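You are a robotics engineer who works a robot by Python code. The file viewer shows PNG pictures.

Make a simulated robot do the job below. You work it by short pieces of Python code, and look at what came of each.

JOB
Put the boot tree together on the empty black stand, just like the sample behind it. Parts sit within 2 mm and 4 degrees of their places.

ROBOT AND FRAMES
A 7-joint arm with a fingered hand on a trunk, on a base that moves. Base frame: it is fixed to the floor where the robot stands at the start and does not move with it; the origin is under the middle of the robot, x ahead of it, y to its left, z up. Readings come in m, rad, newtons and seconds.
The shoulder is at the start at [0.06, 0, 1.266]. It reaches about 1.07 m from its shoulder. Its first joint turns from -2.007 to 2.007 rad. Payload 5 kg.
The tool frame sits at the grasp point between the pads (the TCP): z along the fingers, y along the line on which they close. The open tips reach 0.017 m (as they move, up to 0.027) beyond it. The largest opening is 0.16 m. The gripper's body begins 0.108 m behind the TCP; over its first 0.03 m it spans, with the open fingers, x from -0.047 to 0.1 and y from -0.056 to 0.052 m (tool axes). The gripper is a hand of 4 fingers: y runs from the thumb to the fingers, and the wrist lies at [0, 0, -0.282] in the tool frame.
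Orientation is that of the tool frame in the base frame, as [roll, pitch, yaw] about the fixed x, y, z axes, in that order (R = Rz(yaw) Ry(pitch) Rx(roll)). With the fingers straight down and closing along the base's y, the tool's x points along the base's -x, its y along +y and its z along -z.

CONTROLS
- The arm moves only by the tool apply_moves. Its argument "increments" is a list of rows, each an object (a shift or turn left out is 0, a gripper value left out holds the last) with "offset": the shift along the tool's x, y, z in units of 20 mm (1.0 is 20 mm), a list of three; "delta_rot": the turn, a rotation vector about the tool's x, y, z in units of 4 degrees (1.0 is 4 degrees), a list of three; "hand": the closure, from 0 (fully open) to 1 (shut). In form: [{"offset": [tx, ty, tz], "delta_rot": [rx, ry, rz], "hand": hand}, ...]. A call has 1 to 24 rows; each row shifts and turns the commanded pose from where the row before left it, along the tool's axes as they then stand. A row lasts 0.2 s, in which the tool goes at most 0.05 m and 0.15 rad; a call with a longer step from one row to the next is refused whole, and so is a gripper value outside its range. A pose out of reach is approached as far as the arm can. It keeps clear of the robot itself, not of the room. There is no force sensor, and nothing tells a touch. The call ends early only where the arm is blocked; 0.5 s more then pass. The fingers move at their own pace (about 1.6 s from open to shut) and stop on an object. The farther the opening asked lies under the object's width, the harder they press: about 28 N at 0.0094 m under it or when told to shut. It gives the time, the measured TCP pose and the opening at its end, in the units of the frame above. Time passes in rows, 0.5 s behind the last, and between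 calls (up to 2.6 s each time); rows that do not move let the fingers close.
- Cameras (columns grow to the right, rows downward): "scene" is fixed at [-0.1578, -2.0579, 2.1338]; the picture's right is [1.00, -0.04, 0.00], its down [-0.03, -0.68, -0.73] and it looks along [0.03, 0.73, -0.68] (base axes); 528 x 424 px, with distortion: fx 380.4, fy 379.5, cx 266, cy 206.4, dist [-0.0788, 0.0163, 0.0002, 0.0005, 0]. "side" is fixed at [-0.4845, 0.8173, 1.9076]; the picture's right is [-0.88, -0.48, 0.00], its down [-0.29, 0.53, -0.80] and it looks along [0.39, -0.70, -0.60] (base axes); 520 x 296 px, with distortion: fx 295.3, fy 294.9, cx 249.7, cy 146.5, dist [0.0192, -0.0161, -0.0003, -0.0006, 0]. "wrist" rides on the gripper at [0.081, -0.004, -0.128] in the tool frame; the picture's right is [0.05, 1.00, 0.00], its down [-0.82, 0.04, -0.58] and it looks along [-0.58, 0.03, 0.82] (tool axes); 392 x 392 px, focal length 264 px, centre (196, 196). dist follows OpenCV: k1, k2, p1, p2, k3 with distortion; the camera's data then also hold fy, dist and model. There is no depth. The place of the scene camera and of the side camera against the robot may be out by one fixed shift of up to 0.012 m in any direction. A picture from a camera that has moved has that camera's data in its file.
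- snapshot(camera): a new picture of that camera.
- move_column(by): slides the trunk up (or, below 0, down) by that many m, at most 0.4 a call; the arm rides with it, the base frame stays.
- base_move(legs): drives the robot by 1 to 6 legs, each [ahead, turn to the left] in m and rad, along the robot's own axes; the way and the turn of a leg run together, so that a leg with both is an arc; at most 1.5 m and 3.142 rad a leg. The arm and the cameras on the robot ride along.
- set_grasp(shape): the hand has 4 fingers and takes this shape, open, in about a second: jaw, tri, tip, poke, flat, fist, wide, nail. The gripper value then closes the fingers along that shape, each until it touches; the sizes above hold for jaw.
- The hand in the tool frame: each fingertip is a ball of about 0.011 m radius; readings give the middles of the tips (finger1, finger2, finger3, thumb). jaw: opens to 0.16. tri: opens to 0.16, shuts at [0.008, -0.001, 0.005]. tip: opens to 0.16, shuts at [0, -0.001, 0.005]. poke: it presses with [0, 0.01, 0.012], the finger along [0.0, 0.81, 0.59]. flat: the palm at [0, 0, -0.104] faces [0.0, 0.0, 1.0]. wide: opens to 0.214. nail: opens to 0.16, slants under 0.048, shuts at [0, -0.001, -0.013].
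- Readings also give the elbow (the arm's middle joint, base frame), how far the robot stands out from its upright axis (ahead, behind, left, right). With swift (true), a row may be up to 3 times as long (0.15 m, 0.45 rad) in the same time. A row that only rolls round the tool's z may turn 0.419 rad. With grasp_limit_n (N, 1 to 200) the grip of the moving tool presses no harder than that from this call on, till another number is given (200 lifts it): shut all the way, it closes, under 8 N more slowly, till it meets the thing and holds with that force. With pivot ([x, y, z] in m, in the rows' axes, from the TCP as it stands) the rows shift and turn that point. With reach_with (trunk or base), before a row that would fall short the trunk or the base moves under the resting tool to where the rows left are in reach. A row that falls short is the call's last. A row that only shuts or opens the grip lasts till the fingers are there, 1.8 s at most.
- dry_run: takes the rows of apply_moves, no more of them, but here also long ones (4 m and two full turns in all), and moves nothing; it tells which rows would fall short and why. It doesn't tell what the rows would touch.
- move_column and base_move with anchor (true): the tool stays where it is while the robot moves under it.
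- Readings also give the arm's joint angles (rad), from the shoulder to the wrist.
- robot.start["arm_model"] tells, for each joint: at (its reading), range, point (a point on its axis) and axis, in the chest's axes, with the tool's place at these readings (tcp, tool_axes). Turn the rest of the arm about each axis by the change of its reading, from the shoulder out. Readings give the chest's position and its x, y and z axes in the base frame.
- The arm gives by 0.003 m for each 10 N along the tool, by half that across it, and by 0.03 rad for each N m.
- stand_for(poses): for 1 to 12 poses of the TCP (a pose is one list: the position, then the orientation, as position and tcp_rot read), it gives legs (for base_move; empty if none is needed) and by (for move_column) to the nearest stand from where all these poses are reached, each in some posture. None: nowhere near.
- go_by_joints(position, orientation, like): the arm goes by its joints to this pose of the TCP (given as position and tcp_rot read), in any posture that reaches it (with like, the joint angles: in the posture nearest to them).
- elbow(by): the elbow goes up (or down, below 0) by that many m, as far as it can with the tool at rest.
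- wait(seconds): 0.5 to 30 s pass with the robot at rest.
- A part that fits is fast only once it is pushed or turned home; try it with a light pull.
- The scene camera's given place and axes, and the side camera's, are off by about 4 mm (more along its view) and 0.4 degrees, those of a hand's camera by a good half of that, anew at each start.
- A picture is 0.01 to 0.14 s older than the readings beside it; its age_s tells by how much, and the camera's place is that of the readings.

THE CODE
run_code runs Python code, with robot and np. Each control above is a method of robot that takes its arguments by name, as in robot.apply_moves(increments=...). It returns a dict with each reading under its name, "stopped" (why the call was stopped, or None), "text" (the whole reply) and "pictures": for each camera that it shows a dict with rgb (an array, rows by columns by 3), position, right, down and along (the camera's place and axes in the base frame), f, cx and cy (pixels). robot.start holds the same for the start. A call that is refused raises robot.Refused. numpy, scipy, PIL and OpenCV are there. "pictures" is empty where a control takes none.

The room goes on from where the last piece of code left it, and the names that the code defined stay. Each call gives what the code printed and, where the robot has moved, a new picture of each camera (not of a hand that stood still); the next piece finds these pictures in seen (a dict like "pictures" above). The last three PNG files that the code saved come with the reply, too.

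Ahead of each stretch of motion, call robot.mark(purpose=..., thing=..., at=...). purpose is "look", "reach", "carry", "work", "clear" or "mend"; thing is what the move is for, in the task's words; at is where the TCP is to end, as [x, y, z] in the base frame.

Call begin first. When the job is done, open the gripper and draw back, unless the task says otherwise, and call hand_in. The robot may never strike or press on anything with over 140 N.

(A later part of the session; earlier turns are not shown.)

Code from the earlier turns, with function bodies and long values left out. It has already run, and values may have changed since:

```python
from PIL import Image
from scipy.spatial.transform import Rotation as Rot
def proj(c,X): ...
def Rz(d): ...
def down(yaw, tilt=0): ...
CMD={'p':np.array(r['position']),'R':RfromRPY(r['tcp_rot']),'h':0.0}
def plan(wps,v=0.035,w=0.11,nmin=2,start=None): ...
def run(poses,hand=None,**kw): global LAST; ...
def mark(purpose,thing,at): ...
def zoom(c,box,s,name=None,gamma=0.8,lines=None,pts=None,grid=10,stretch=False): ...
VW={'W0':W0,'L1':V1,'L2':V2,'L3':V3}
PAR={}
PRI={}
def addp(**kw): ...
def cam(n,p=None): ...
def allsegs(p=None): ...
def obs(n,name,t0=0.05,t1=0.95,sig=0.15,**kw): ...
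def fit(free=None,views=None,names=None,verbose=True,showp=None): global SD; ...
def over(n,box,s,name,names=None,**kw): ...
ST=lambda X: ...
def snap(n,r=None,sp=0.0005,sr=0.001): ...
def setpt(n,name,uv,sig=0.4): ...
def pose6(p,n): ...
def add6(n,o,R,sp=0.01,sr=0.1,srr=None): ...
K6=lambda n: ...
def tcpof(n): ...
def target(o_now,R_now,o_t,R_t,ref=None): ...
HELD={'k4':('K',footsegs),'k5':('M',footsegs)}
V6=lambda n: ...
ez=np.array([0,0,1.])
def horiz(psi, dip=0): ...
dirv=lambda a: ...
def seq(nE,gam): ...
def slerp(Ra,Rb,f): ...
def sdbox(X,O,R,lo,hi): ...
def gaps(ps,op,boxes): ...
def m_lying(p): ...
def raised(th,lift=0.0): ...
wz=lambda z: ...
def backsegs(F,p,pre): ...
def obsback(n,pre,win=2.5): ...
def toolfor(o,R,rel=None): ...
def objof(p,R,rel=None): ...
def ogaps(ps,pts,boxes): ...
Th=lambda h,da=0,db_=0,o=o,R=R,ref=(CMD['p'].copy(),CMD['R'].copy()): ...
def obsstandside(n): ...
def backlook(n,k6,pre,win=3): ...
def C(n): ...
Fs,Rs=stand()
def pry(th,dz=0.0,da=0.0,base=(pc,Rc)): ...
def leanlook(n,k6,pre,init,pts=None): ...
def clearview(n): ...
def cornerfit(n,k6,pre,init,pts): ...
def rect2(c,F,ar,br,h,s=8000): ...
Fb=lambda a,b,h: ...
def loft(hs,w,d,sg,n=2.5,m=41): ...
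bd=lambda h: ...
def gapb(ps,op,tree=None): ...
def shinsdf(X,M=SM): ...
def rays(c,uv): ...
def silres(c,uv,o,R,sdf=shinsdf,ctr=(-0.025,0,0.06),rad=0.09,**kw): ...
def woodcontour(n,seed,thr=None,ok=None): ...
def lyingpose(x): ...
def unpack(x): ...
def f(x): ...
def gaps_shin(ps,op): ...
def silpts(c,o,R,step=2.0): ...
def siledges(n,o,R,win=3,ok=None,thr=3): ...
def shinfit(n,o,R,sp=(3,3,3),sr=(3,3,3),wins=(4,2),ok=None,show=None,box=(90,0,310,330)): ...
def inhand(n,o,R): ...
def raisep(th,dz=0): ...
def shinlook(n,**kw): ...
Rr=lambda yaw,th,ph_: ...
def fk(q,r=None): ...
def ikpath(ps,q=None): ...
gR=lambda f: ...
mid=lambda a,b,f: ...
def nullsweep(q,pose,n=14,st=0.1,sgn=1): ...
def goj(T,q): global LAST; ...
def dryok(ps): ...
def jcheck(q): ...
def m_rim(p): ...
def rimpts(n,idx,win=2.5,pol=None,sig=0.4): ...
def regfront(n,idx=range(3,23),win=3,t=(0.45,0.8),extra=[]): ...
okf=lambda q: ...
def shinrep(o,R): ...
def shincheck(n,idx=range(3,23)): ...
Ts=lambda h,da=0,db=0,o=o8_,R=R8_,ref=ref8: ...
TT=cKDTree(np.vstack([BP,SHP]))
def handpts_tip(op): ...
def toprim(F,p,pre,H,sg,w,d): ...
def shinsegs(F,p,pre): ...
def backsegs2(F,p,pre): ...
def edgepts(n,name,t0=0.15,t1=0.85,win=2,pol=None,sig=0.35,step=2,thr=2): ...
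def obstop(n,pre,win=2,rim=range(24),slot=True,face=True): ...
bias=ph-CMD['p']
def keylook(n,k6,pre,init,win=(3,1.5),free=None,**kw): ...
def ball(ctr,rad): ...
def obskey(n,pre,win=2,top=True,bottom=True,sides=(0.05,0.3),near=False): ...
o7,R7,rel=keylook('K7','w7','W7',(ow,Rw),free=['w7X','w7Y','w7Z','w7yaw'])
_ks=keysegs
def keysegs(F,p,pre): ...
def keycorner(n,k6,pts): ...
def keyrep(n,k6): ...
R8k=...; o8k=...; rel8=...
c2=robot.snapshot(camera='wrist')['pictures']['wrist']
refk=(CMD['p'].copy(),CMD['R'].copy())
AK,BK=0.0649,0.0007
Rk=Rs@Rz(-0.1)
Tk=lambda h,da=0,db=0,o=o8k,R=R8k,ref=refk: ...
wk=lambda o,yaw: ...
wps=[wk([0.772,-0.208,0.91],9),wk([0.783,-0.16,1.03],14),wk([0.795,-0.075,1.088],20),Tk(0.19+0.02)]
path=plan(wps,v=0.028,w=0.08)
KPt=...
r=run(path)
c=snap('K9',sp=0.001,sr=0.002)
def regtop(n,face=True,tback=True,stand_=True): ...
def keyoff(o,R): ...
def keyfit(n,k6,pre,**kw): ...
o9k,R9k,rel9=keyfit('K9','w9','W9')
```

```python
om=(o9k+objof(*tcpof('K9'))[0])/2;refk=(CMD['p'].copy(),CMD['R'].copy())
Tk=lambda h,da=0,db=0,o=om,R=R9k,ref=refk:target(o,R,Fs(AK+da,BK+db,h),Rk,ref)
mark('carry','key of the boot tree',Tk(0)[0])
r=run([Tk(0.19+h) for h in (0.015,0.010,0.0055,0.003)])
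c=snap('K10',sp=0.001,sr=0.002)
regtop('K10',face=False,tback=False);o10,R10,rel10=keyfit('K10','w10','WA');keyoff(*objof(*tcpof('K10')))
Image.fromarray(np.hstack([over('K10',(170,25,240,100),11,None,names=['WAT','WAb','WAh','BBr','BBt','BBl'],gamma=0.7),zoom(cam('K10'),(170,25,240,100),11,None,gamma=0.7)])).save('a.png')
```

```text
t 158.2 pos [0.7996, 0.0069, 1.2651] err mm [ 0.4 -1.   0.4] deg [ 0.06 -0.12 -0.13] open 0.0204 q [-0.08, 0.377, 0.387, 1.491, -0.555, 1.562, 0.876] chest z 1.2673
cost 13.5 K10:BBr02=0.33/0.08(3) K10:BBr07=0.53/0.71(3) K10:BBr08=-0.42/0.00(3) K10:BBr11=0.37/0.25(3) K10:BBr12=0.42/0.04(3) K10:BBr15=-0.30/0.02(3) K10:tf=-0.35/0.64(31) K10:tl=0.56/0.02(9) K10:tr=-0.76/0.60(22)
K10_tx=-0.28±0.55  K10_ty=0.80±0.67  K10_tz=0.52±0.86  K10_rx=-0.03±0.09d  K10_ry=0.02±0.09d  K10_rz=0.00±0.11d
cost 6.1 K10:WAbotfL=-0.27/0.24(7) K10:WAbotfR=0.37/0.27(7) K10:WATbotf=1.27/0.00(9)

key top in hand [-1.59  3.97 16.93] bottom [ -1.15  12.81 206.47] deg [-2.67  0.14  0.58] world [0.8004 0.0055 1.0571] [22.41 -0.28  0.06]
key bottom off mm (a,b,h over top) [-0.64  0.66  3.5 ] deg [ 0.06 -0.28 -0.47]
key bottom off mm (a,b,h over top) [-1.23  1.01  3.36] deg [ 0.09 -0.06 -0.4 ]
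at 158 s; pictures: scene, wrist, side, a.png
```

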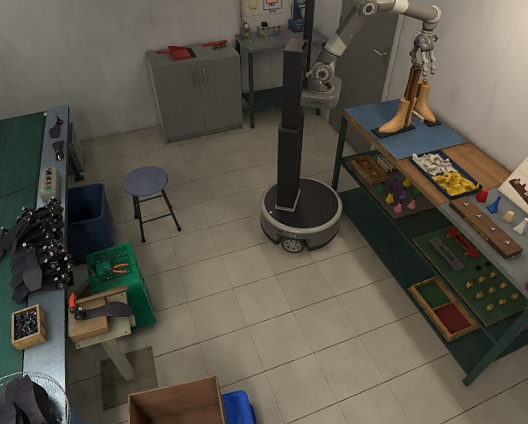

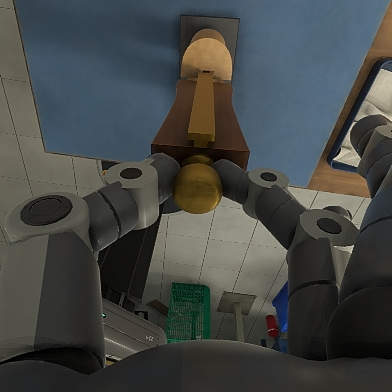

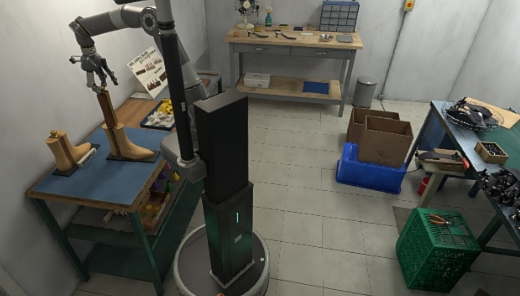

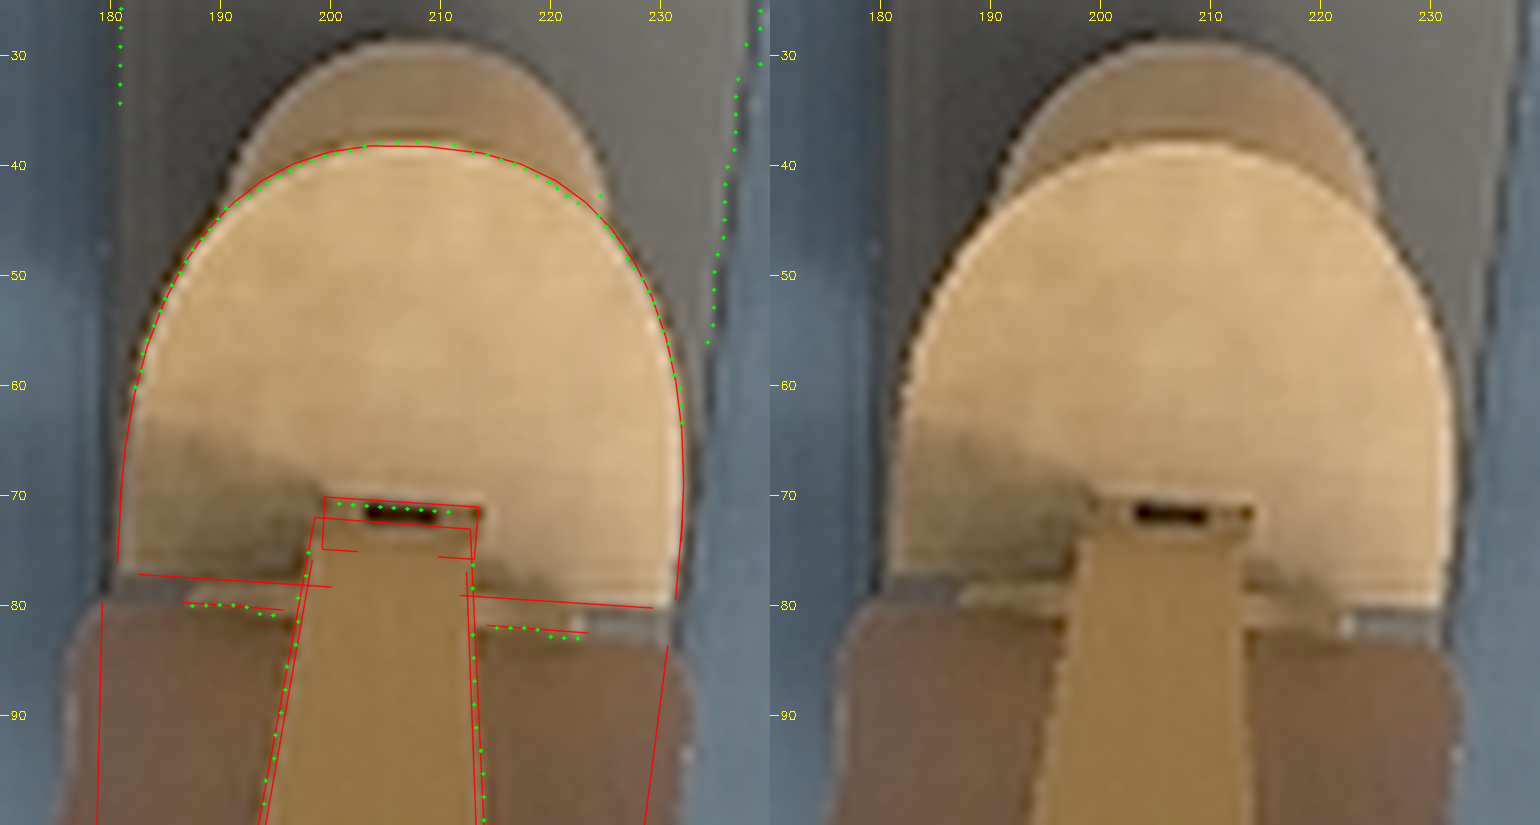

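```python
REL=((rel8[0]+rel9[0])/2,rel9[1]);oc,Rc_=objof(*tcpof('K10'));keyoff(oc,Rc_)
refk=(CMD['p'].copy(),CMD['R'].copy())
Tk=lambda h,da=0,db=0,o=oc,R=Rc_,ref=refk:target(o,R,Fs(AK+da,BK+db,h),Rk,ref)
mark('carry','key of the boot tree',Tk(0)[0])
r=run([Tk(0.19+h) for h in (0.0025,0.001,-0.001,-0.003,-0.005,-0.007,-0.0095,-0.012)]);print(r['fingertips'])
c=snap('K11',sp=0.001,sr=0.002)
regtop('K11',face=False,tback=False);o11,R11,rel11=keyfit('K11','w11','WB_',bottom=False)
Image.fromarray(np.hstack([over('K11',(170,25,240,100),11,None,names=['WB_T','WB_b','WB_h','BBr','BBt','BBl'],gamma=0.7),zoom(cam('K11'),(170,25,240,100),11,None,gamma=0.7)])).save('a.png')
```

```text
key bottom off mm (a,b,h over top) [-1.1   0.8   3.46] deg [ 0.03 -0.17 -0.44]
t 160.1 pos [0.801, 0.0063, 1.2497] err mm [-0.  -1.6  0.5] deg [ 0.19 -0.06 -0.07] open 0.0204 q [-0.08, 0.393, 0.386, 1.506, -0.546, 1.525, 0.883] chest z 1.2673
[[0.0304, 0.0947, 0.0042], [-0.0001, 0.018, 0.0046], [-0.0297, 0.0951, 0.0052], [0.0004, -0.0197, 0.0034]]
cost 12.8 K11:BBr02=0.28/0.13(3) K11:BBr03=0.41/0.08(3) K11:BBr04=0.30/0.05(3) K11:BBr08=-0.30/0.04(3) K11:BBr11=0.40/0.02(3) K11:BBr12=0.32/0.19(3) K11:BBr20=0.32/0.12(3) K11:tf=-0.71/0.13(27) K11:tl=0.05/0.68(8) K11:tr=-0.92/0.19(19)
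K11_tx=-0.21±0.53  K11_ty=0.84±0.66  K11_tz=0.69±0.86  K11_rx=0.01±0.09d  K11_ry=0.05±0.10d  K11_rz=0.04±0.11d
cost 1.1 

key top in hand [-1.54  3.96 16.69] bottom [ -2.34  12.74 206.23] deg [-2.65 -0.23  0.53] world [0.8009 0.0049 1.043 ] [22.93  0.15  0.13]
key bottom off mm (a,b,h over top) [ -0.44  -0.15 -10.61] deg [0.13 0.15 0.06]
at 160 s; pictures: scene, wrist, side, a.png
```

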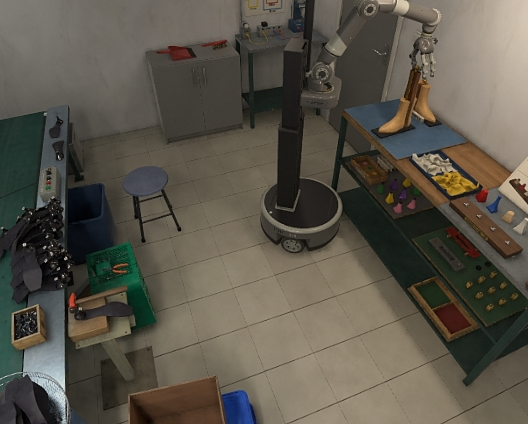

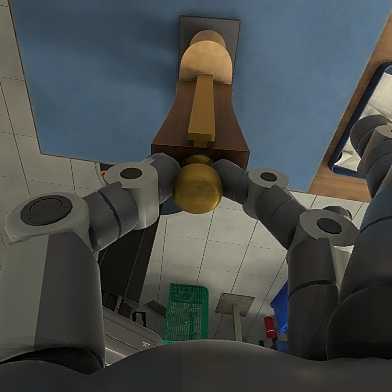

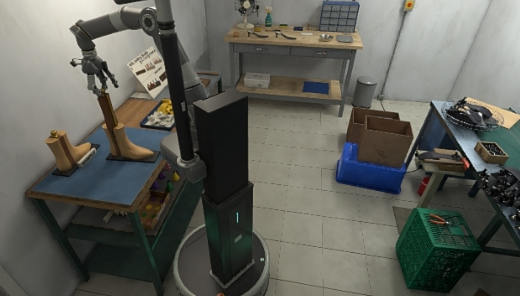

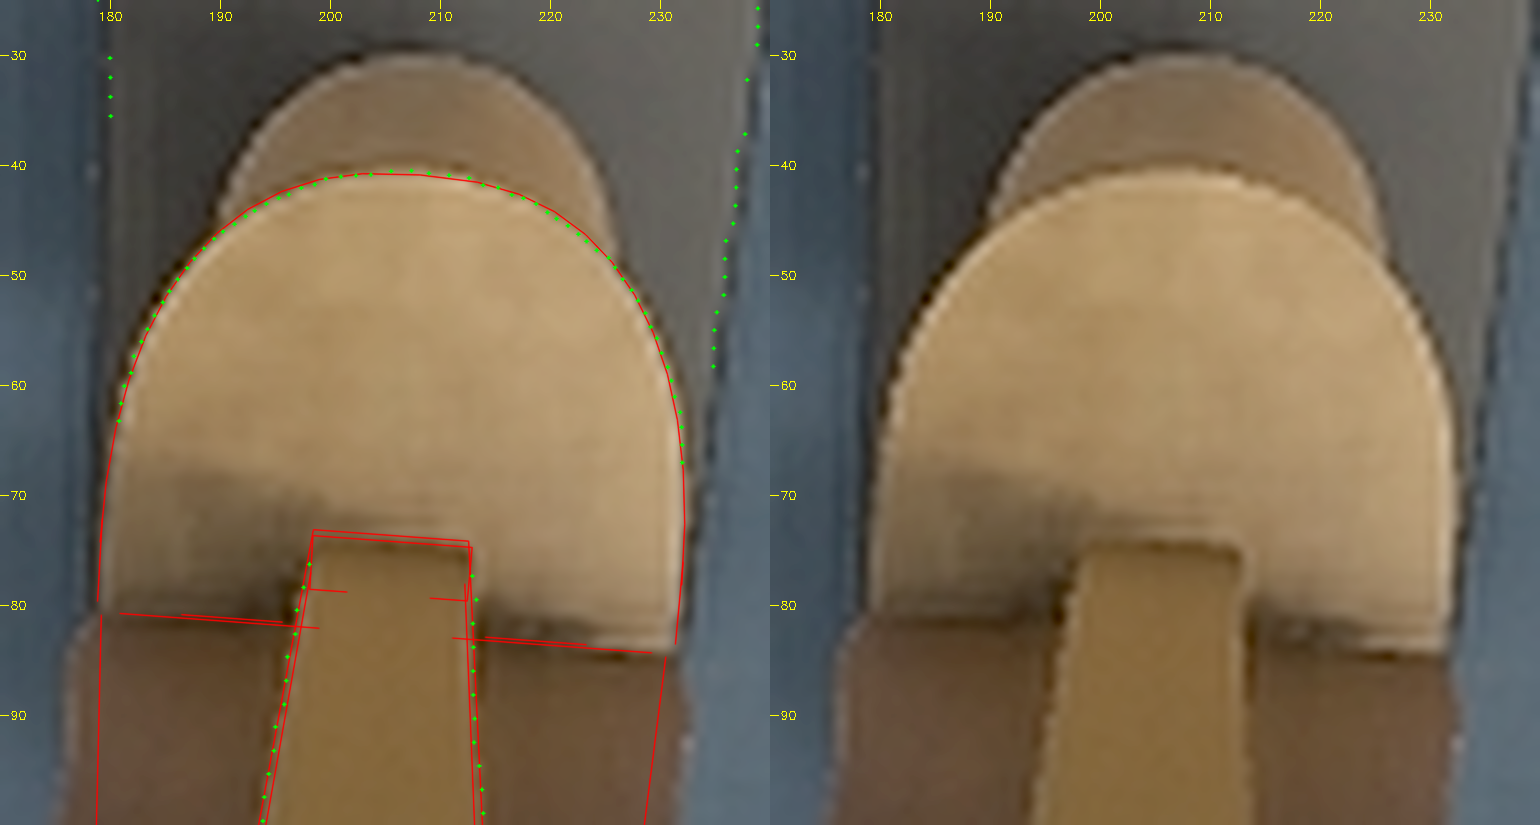

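```python
hs_=[0.173,0.163,0.15,0.135,0.12,0.105,0.091,0.080,0.073,0.069,0.066,0.063,0.060,0.057]
mark('work','key of the boot tree',Tk(0)[0])
r=run([Tk(h) for h in hs_]);print(r['fingertips'])
c=snap('K12',sp=0.001,sr=0.002)
regtop('K12',face=False,tback=False)
keyoff(*objof(*tcpof('K12')))
Image.fromarray(c['rgb']).resize((980,980),Image.LANCZOS).save('w.png')
sd=robot.snapshot(camera='side')['pictures']['side'];u=proj(sd,np.array([Fs(0.05,0.0,0.12)]))[0]
zoom(sd,(u[0]-45,u[1]-45,u[0]+45,u[1]+35),12,'b.png')
```

```text
t 163.3 pos [0.8006, 0.0065, 1.1283] err mm [-0.4 -1.4  0.1] deg [ 0.14 -0.21 -0.07] open 0.0206 q [-0.099, 0.496, 0.358, 1.679, -0.469, 1.183, 1.03] chest z 1.2673
[[0.0304, 0.0947, 0.0042], [-0.0001, 0.018, 0.0046], [-0.0297, 0.0951, 0.0052], [0.0004, -0.0197, 0.0034]]
cost 24.7 K12:BBr02=0.46/0.15(3) K12:BBr05=0.27/0.48(3) K12:BBr06=-0.39/0.07(3) K12:BBr07=-0.38/0.28(3) K12:BBr08=-0.03/0.94(3) K12:BBr09=-0.61/0.03(3) K12:BBr10=-0.26/0.15(3) K12:BBr11=0.60/0.10(3) K12:BBr12=0.69/0.07(3) K12:BBr13=0.46/0.37(3) K12:BBr14=-0.38/0.13(3) K12:BBr15=-0.05/0.95(3) K12:BBr16=0.25/0.84(3) K12:BBr17=-0.33/0.09(3) K12:tf=-0.65/0.15(32) K12:tl=0.79/0.02(13) K12:tr=-0.53/0.63(29)
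K12_tx=0.36±0.35  K12_ty=0.59±0.48  K12_tz=0.16±0.71  K12_rx=0.09±0.09d  K12_ry=0.03±0.10d  K12_rz=-0.01±0.10d
key bottom off mm (a,b,h over top) [  -0.11   -0.12 -132.3 ] deg [-0.13 -0.25  0.16]
at 163 s; pictures: scene, wrist, side, w.png, b.png
```

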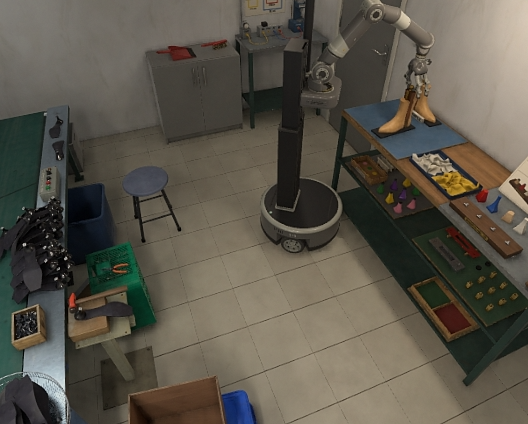

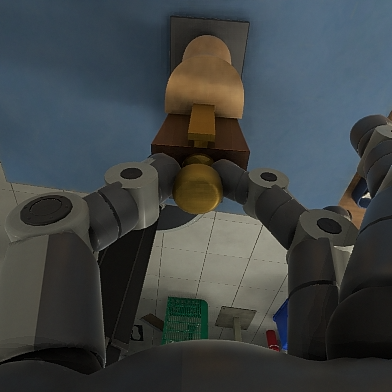

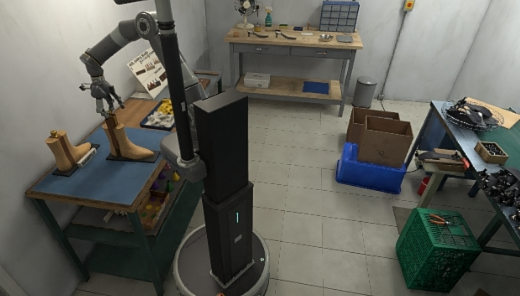

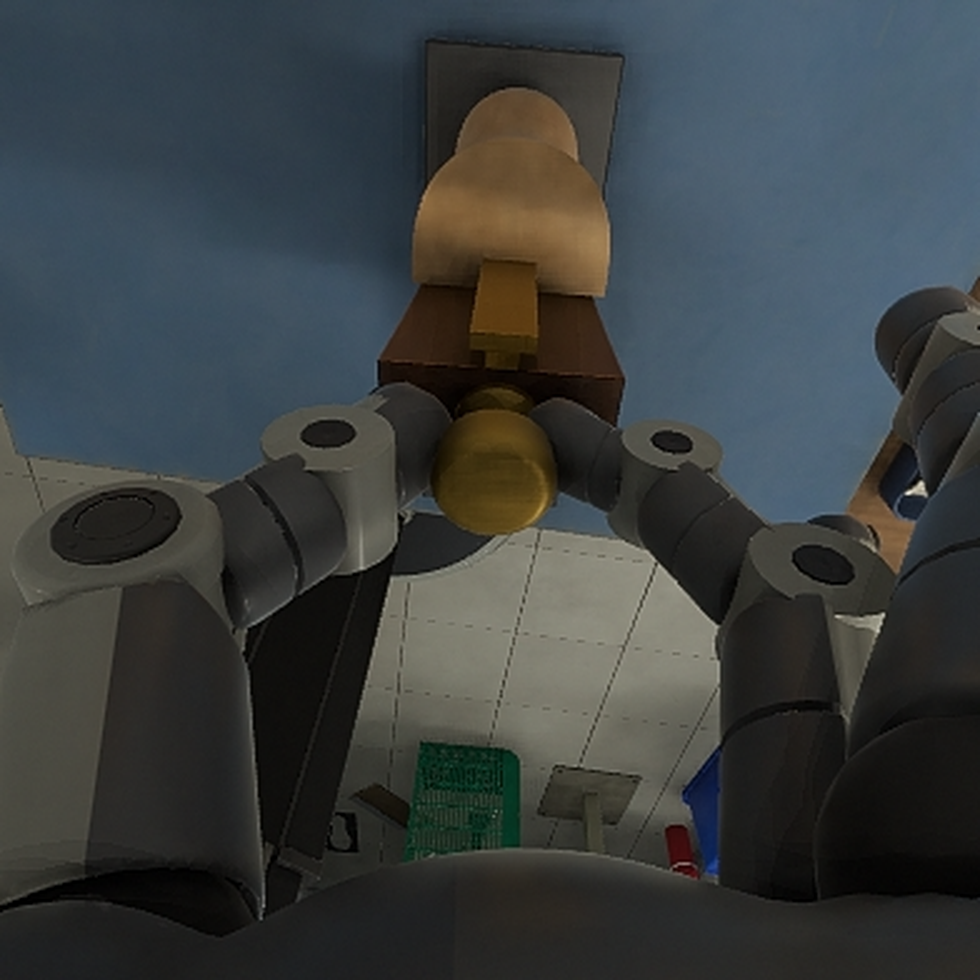

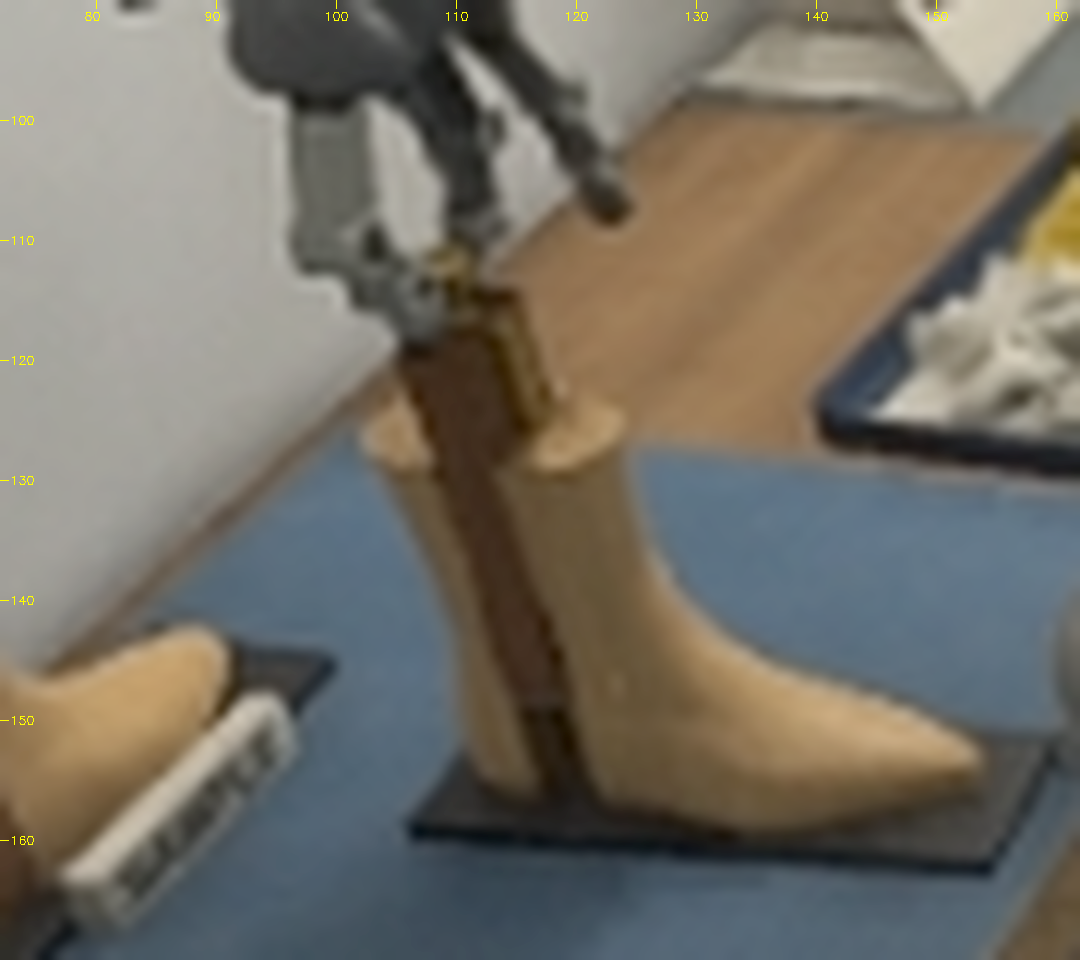

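```python
hs_=[0.052,0.043,0.032,0.021,0.012,0.006,0.002,-0.001,-0.004,-0.006]
mark('work','key of the boot tree',Tk(0)[0])
r=run([Tk(h) for h in hs_]);print(r['fingertips'])
c=snap('K13',sp=0.001,sr=0.002)
regtop('K13',face=False,tback=False)
keyoff(*objof(*tcpof('K13')))
Image.fromarray(c['rgb']).resize((980,980),Image.LANCZOS).save('w.png')
zoom(c,(135,60,265,175),9,'a.png',gamma=0.55)
sd=robot.snapshot(camera='side')['pictures']['side'];u=proj(sd,np.array([Fs(0.05,0.0,0.12)]))[0]
zoom(sd,(u[0]-45,u[1]-45,u[0]+45,u[1]+35),12,'b.png')
```

```text
t 165.6 pos [0.8008, 0.0083, 1.0702] err mm [-0.2  0.4  5. ] deg [ 0.01 -0.08 -0.01] open 0.0209 q [-0.12, 0.576, 0.333, 1.717, -0.456, 1.045, 1.094] chest z 1.2657
[[0.0304, 0.0947, 0.0042], [-0.0001, 0.018, 0.0046], [-0.0297, 0.0951, 0.0052], [-0.0004, -0.0185, 0.0036]]
cost 21.6 K13:BBr02=0.31/0.17(3) K13:BBr06=0.36/0.56(3) K13:BBr07=-0.44/0.10(3) K13:BBr08=-0.53/0.19(3) K13:BBr09=-0.32/0.09(3) K13:BBr11=0.81/0.16(5) K13:BBr12=0.51/0.07(5) K13:BBr14=-0.27/0.17(3) K13:BBr15=-0.34/0.05(3) K13:BBr16=-0.35/0.04(3) K13:tf=-0.37/0.15(33) K13:tl=0.80/0.14(15) K13:tr=-1.03/0.16(22)
K13_tx=-1.33±0.26  K13_ty=0.79±0.34  K13_tz=0.21±0.54  K13_rx=0.05±0.08d  K13_ry=0.00±0.10d  K13_rz=0.01±0.10d
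key bottom off mm (a,b,h over top) [   0.79   -0.29 -189.8 ] deg [-0.2  -0.22  0.06]
at 166 s; pictures: scene, wrist, side, w.png, a.png, b.png
```

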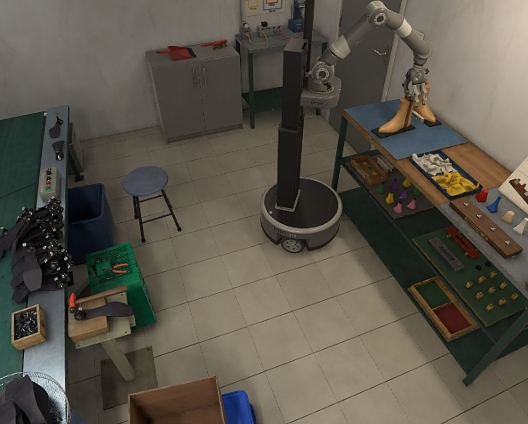

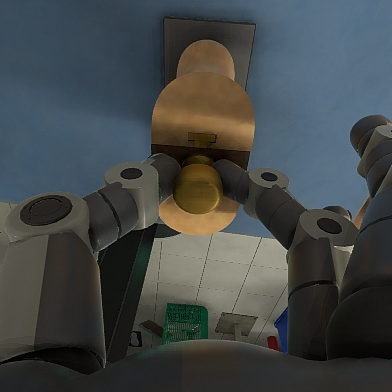

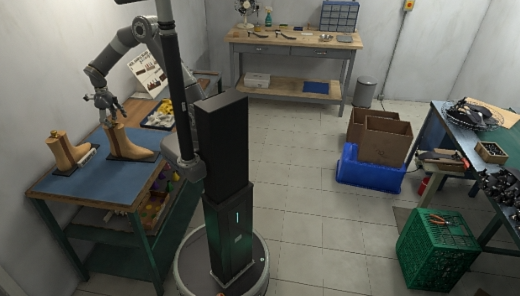

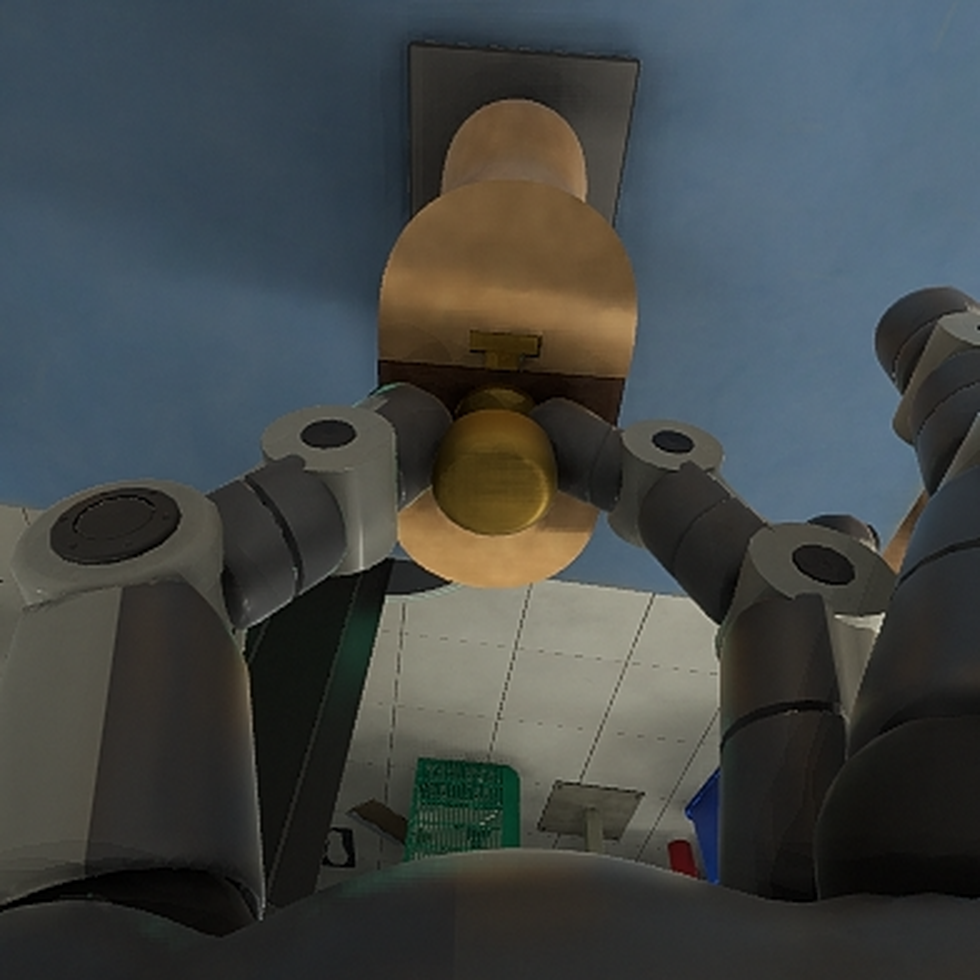

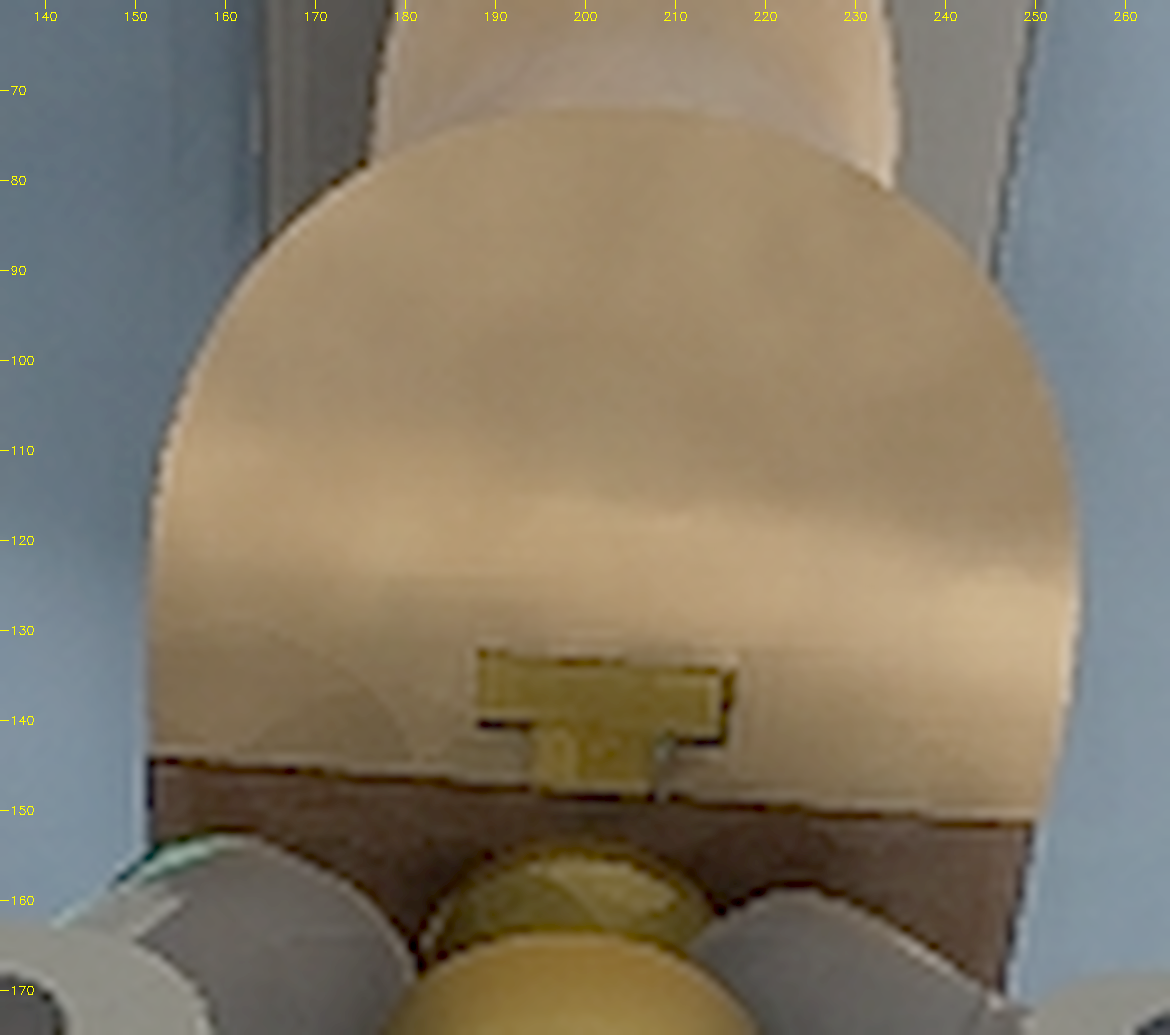

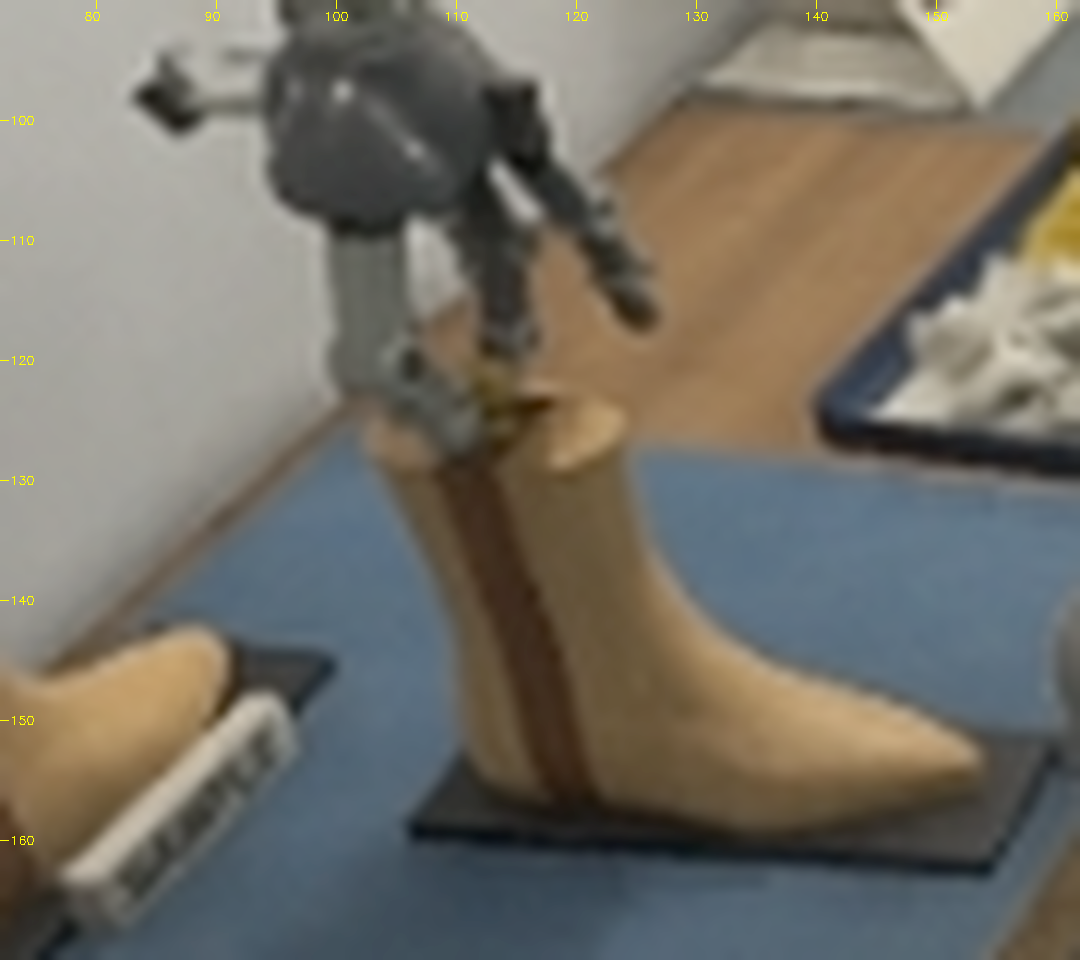

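```python
T=Tk(0.0003)
mark('clear','key of the boot tree',T[0])
r=run([T,T],hand=[None,1-0.028/0.16]);print(r['fingertips'])
c=snap('K14',sp=0.001,sr=0.002)
Image.fromarray(np.hstack([zoom(cam(n),(120,10,290,245),4,None,gamma=0.6) for n in('K13','K14')])).save('a.png')
```

```text
t 166.7 pos [0.8019, 0.0087, 1.0717] err mm [0.9 0.8 0.2] deg [ 0.12 -0.03  0.04] open 0.0283 q [-0.119, 0.576, 0.335, 1.716, -0.454, 1.051, 1.089] chest z 1.2655
[[0.0304, 0.0947, 0.0042], [0.0001, 0.0209, 0.0037], [-0.0297, 0.0951, 0.0052], [-0.0001, -0.0223, 0.003]]
at 167 s; pictures: scene, wrist, side, a.png
```

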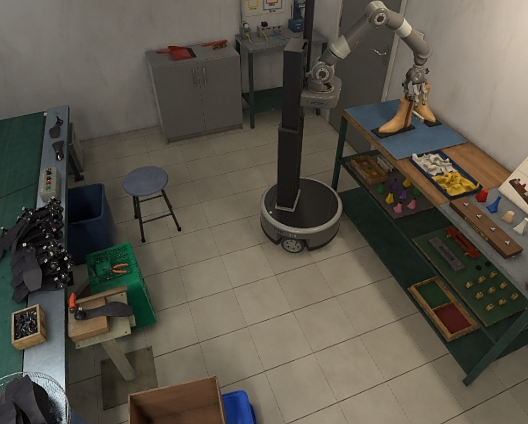

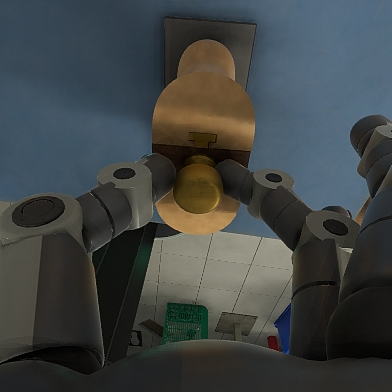

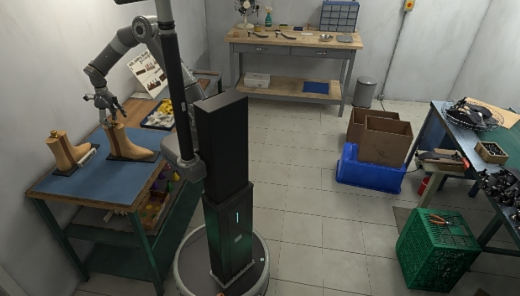

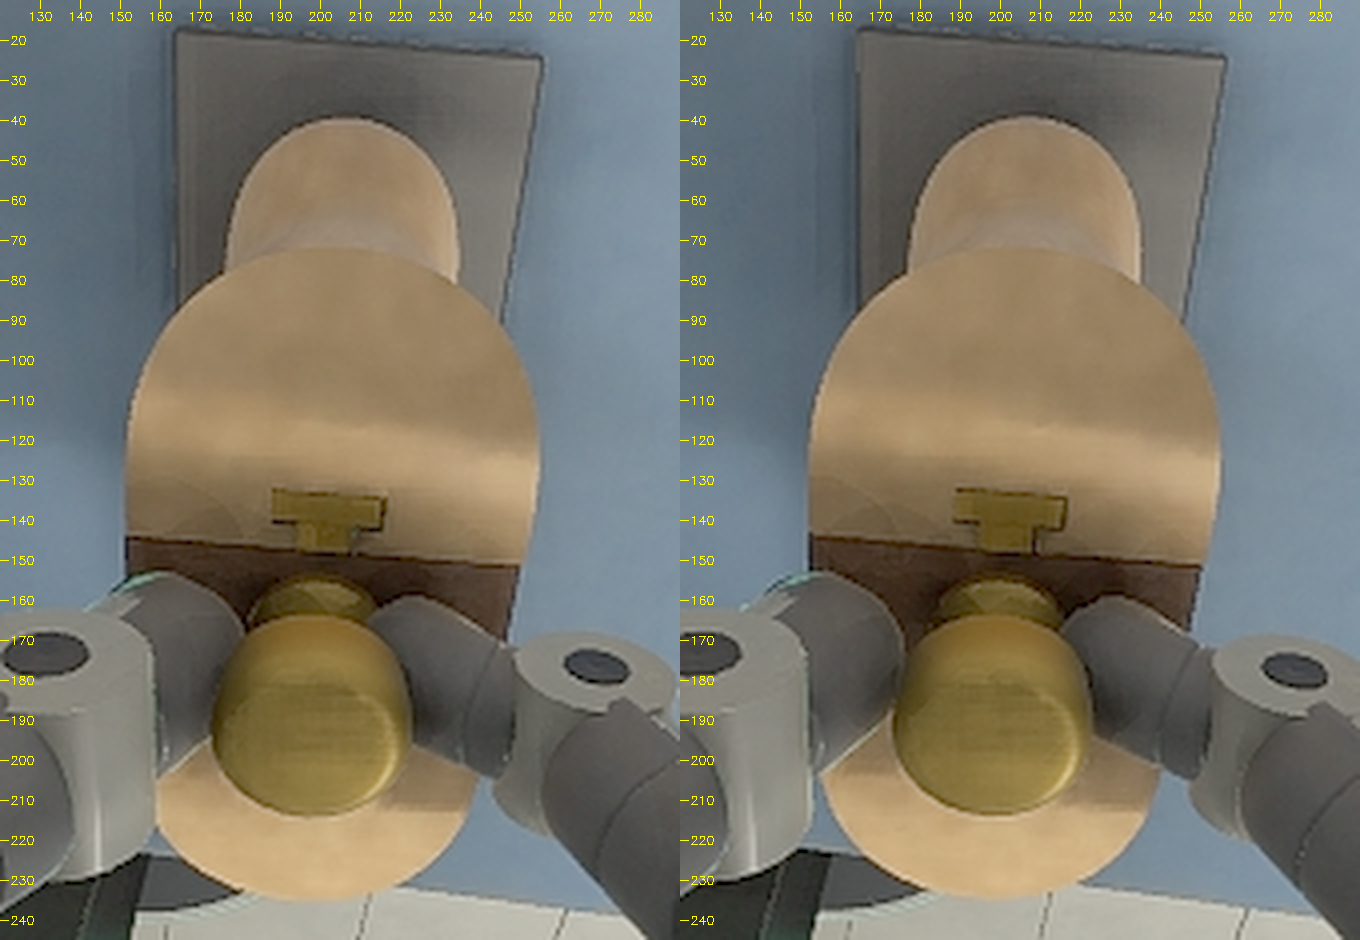

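```python
UP=(np.array([0.775,-0.005,1.20]),down(202.9))
mark('clear','key of the boot tree',UP[0])
r=run([(CMD['p'],CMD['R'])],hand=1-0.08/0.16);print(r['fingertips'])
c=snap('K15',sp=0.001,sr=0.002)
Image.fromarray(np.hstack([zoom(cam(n),(120,10,290,245),4,None,gamma=0.6) for n in('K14','K15')])).save('a.png')
```

```text
t 167.9 pos [0.8018, 0.0085, 1.0717] err mm [0.8 0.6 0.2] deg [ 0.01 -0.08 -0.07] open 0.0805 q [-0.119, 0.574, 0.333, 1.716, -0.456, 1.051, 1.091] chest z 1.2655
[[0.0298, 0.1241, -0.0144], [0.0003, 0.0517, 0.006], [-0.0299, 0.1243, -0.0137], [0.0003, -0.0519, 0.0041]]
at 168 s; pictures: scene, wrist, side, a.png
```

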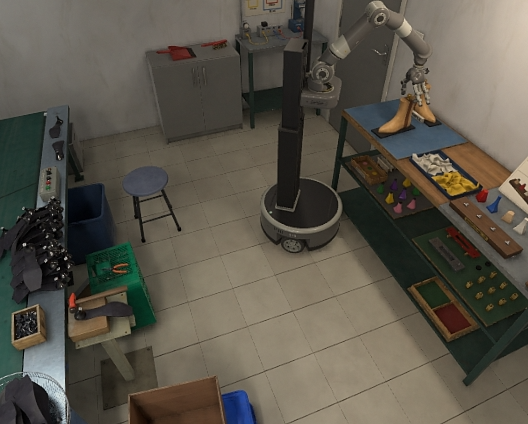

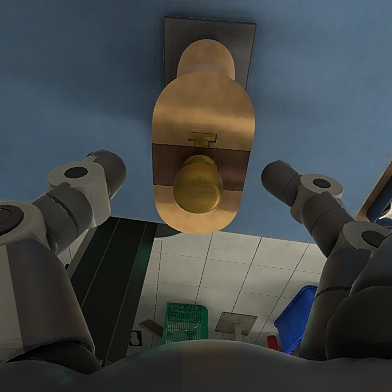

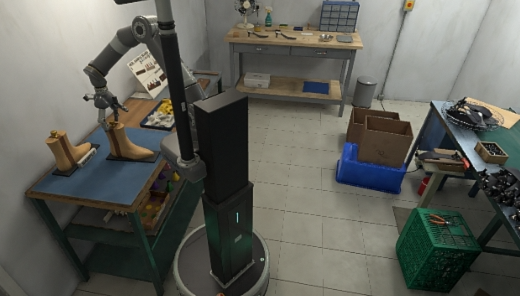

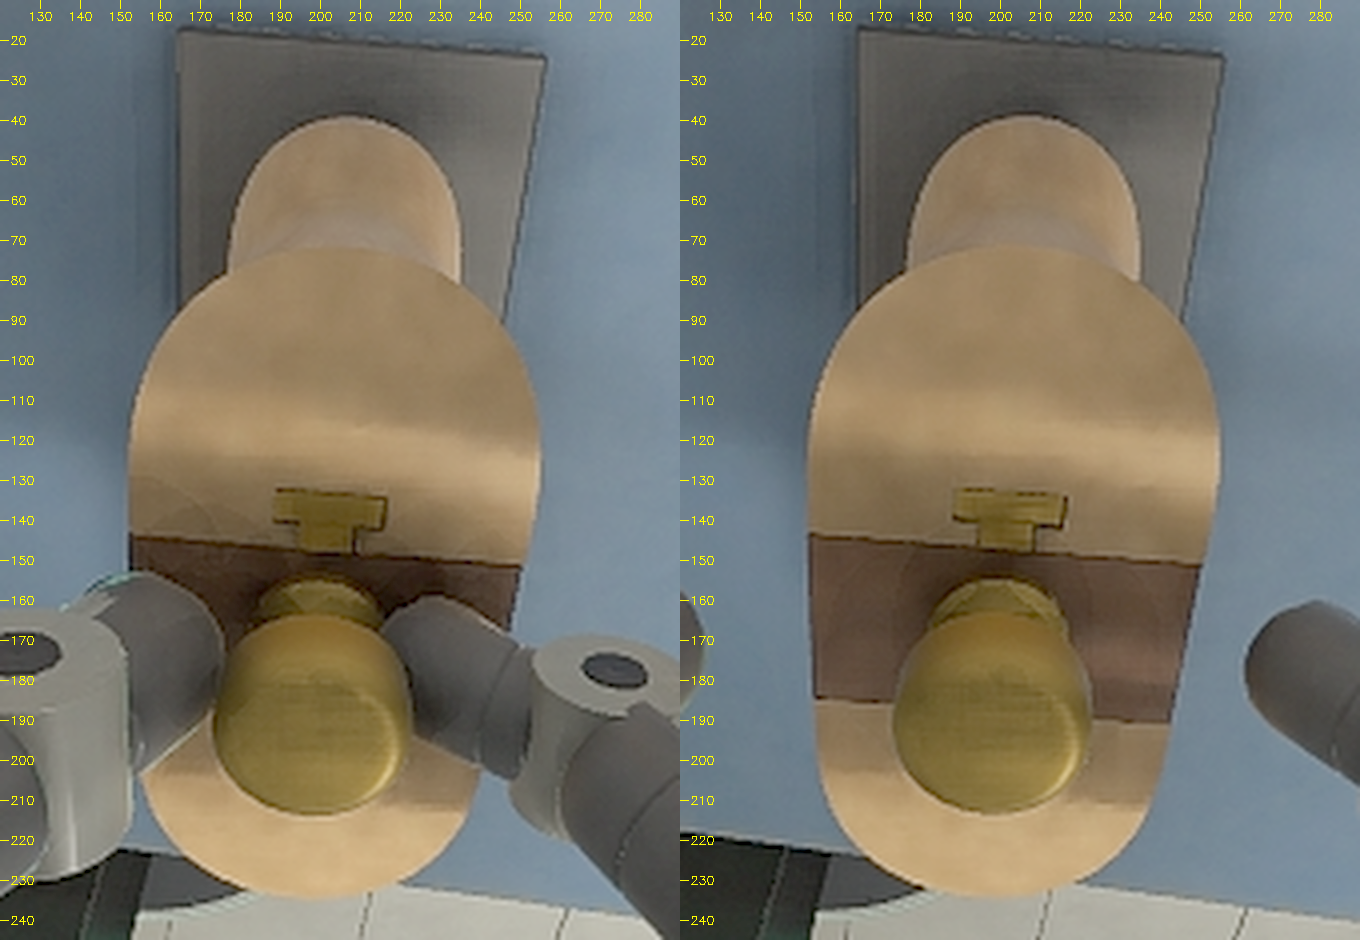

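```python
UP=(Fs(-0.03,-0.005,0.335),horiz(22.9,72))
ps=plan([(CMD['p']+ez*0.05,CMD['R']),UP],v=0.035,w=0.1);print(len(ps),dryok(ps),ikpath(ps)[-1].round(2))
mark('clear','boot tree',UP[0])
r=run(ps,hand=0.0)
c=snap('F1',sp=0.001,sr=0.002)
Image.fromarray(c['rgb']).resize((980,980),Image.LANCZOS).save('w.png')
sd=robot.snapshot(camera='side')['pictures']['side']
zoom(sd,(40,110,165,185),10,'b.png')
sc=robot.snapshot(camera='scene')['pictures']['scene']
zoom(sc,(360,70,460,150),11,'c.png')
```

```text
7 every row is in reach [ 0.15  0.01  0.39  2.15 -0.01  0.83  0.76]
t 169.7 pos [0.718, -0.0379, 1.2005] err mm [ 2.  -0.9  1.9] deg [-0.01 -0.06 -0.11] open 0.1588 q [0.166, 0.014, 0.403, 2.145, -0.009, 0.826, 0.754] chest z 1.2661
at 170 s; pictures: scene, wrist, side, w.png, b.png, c.png
```

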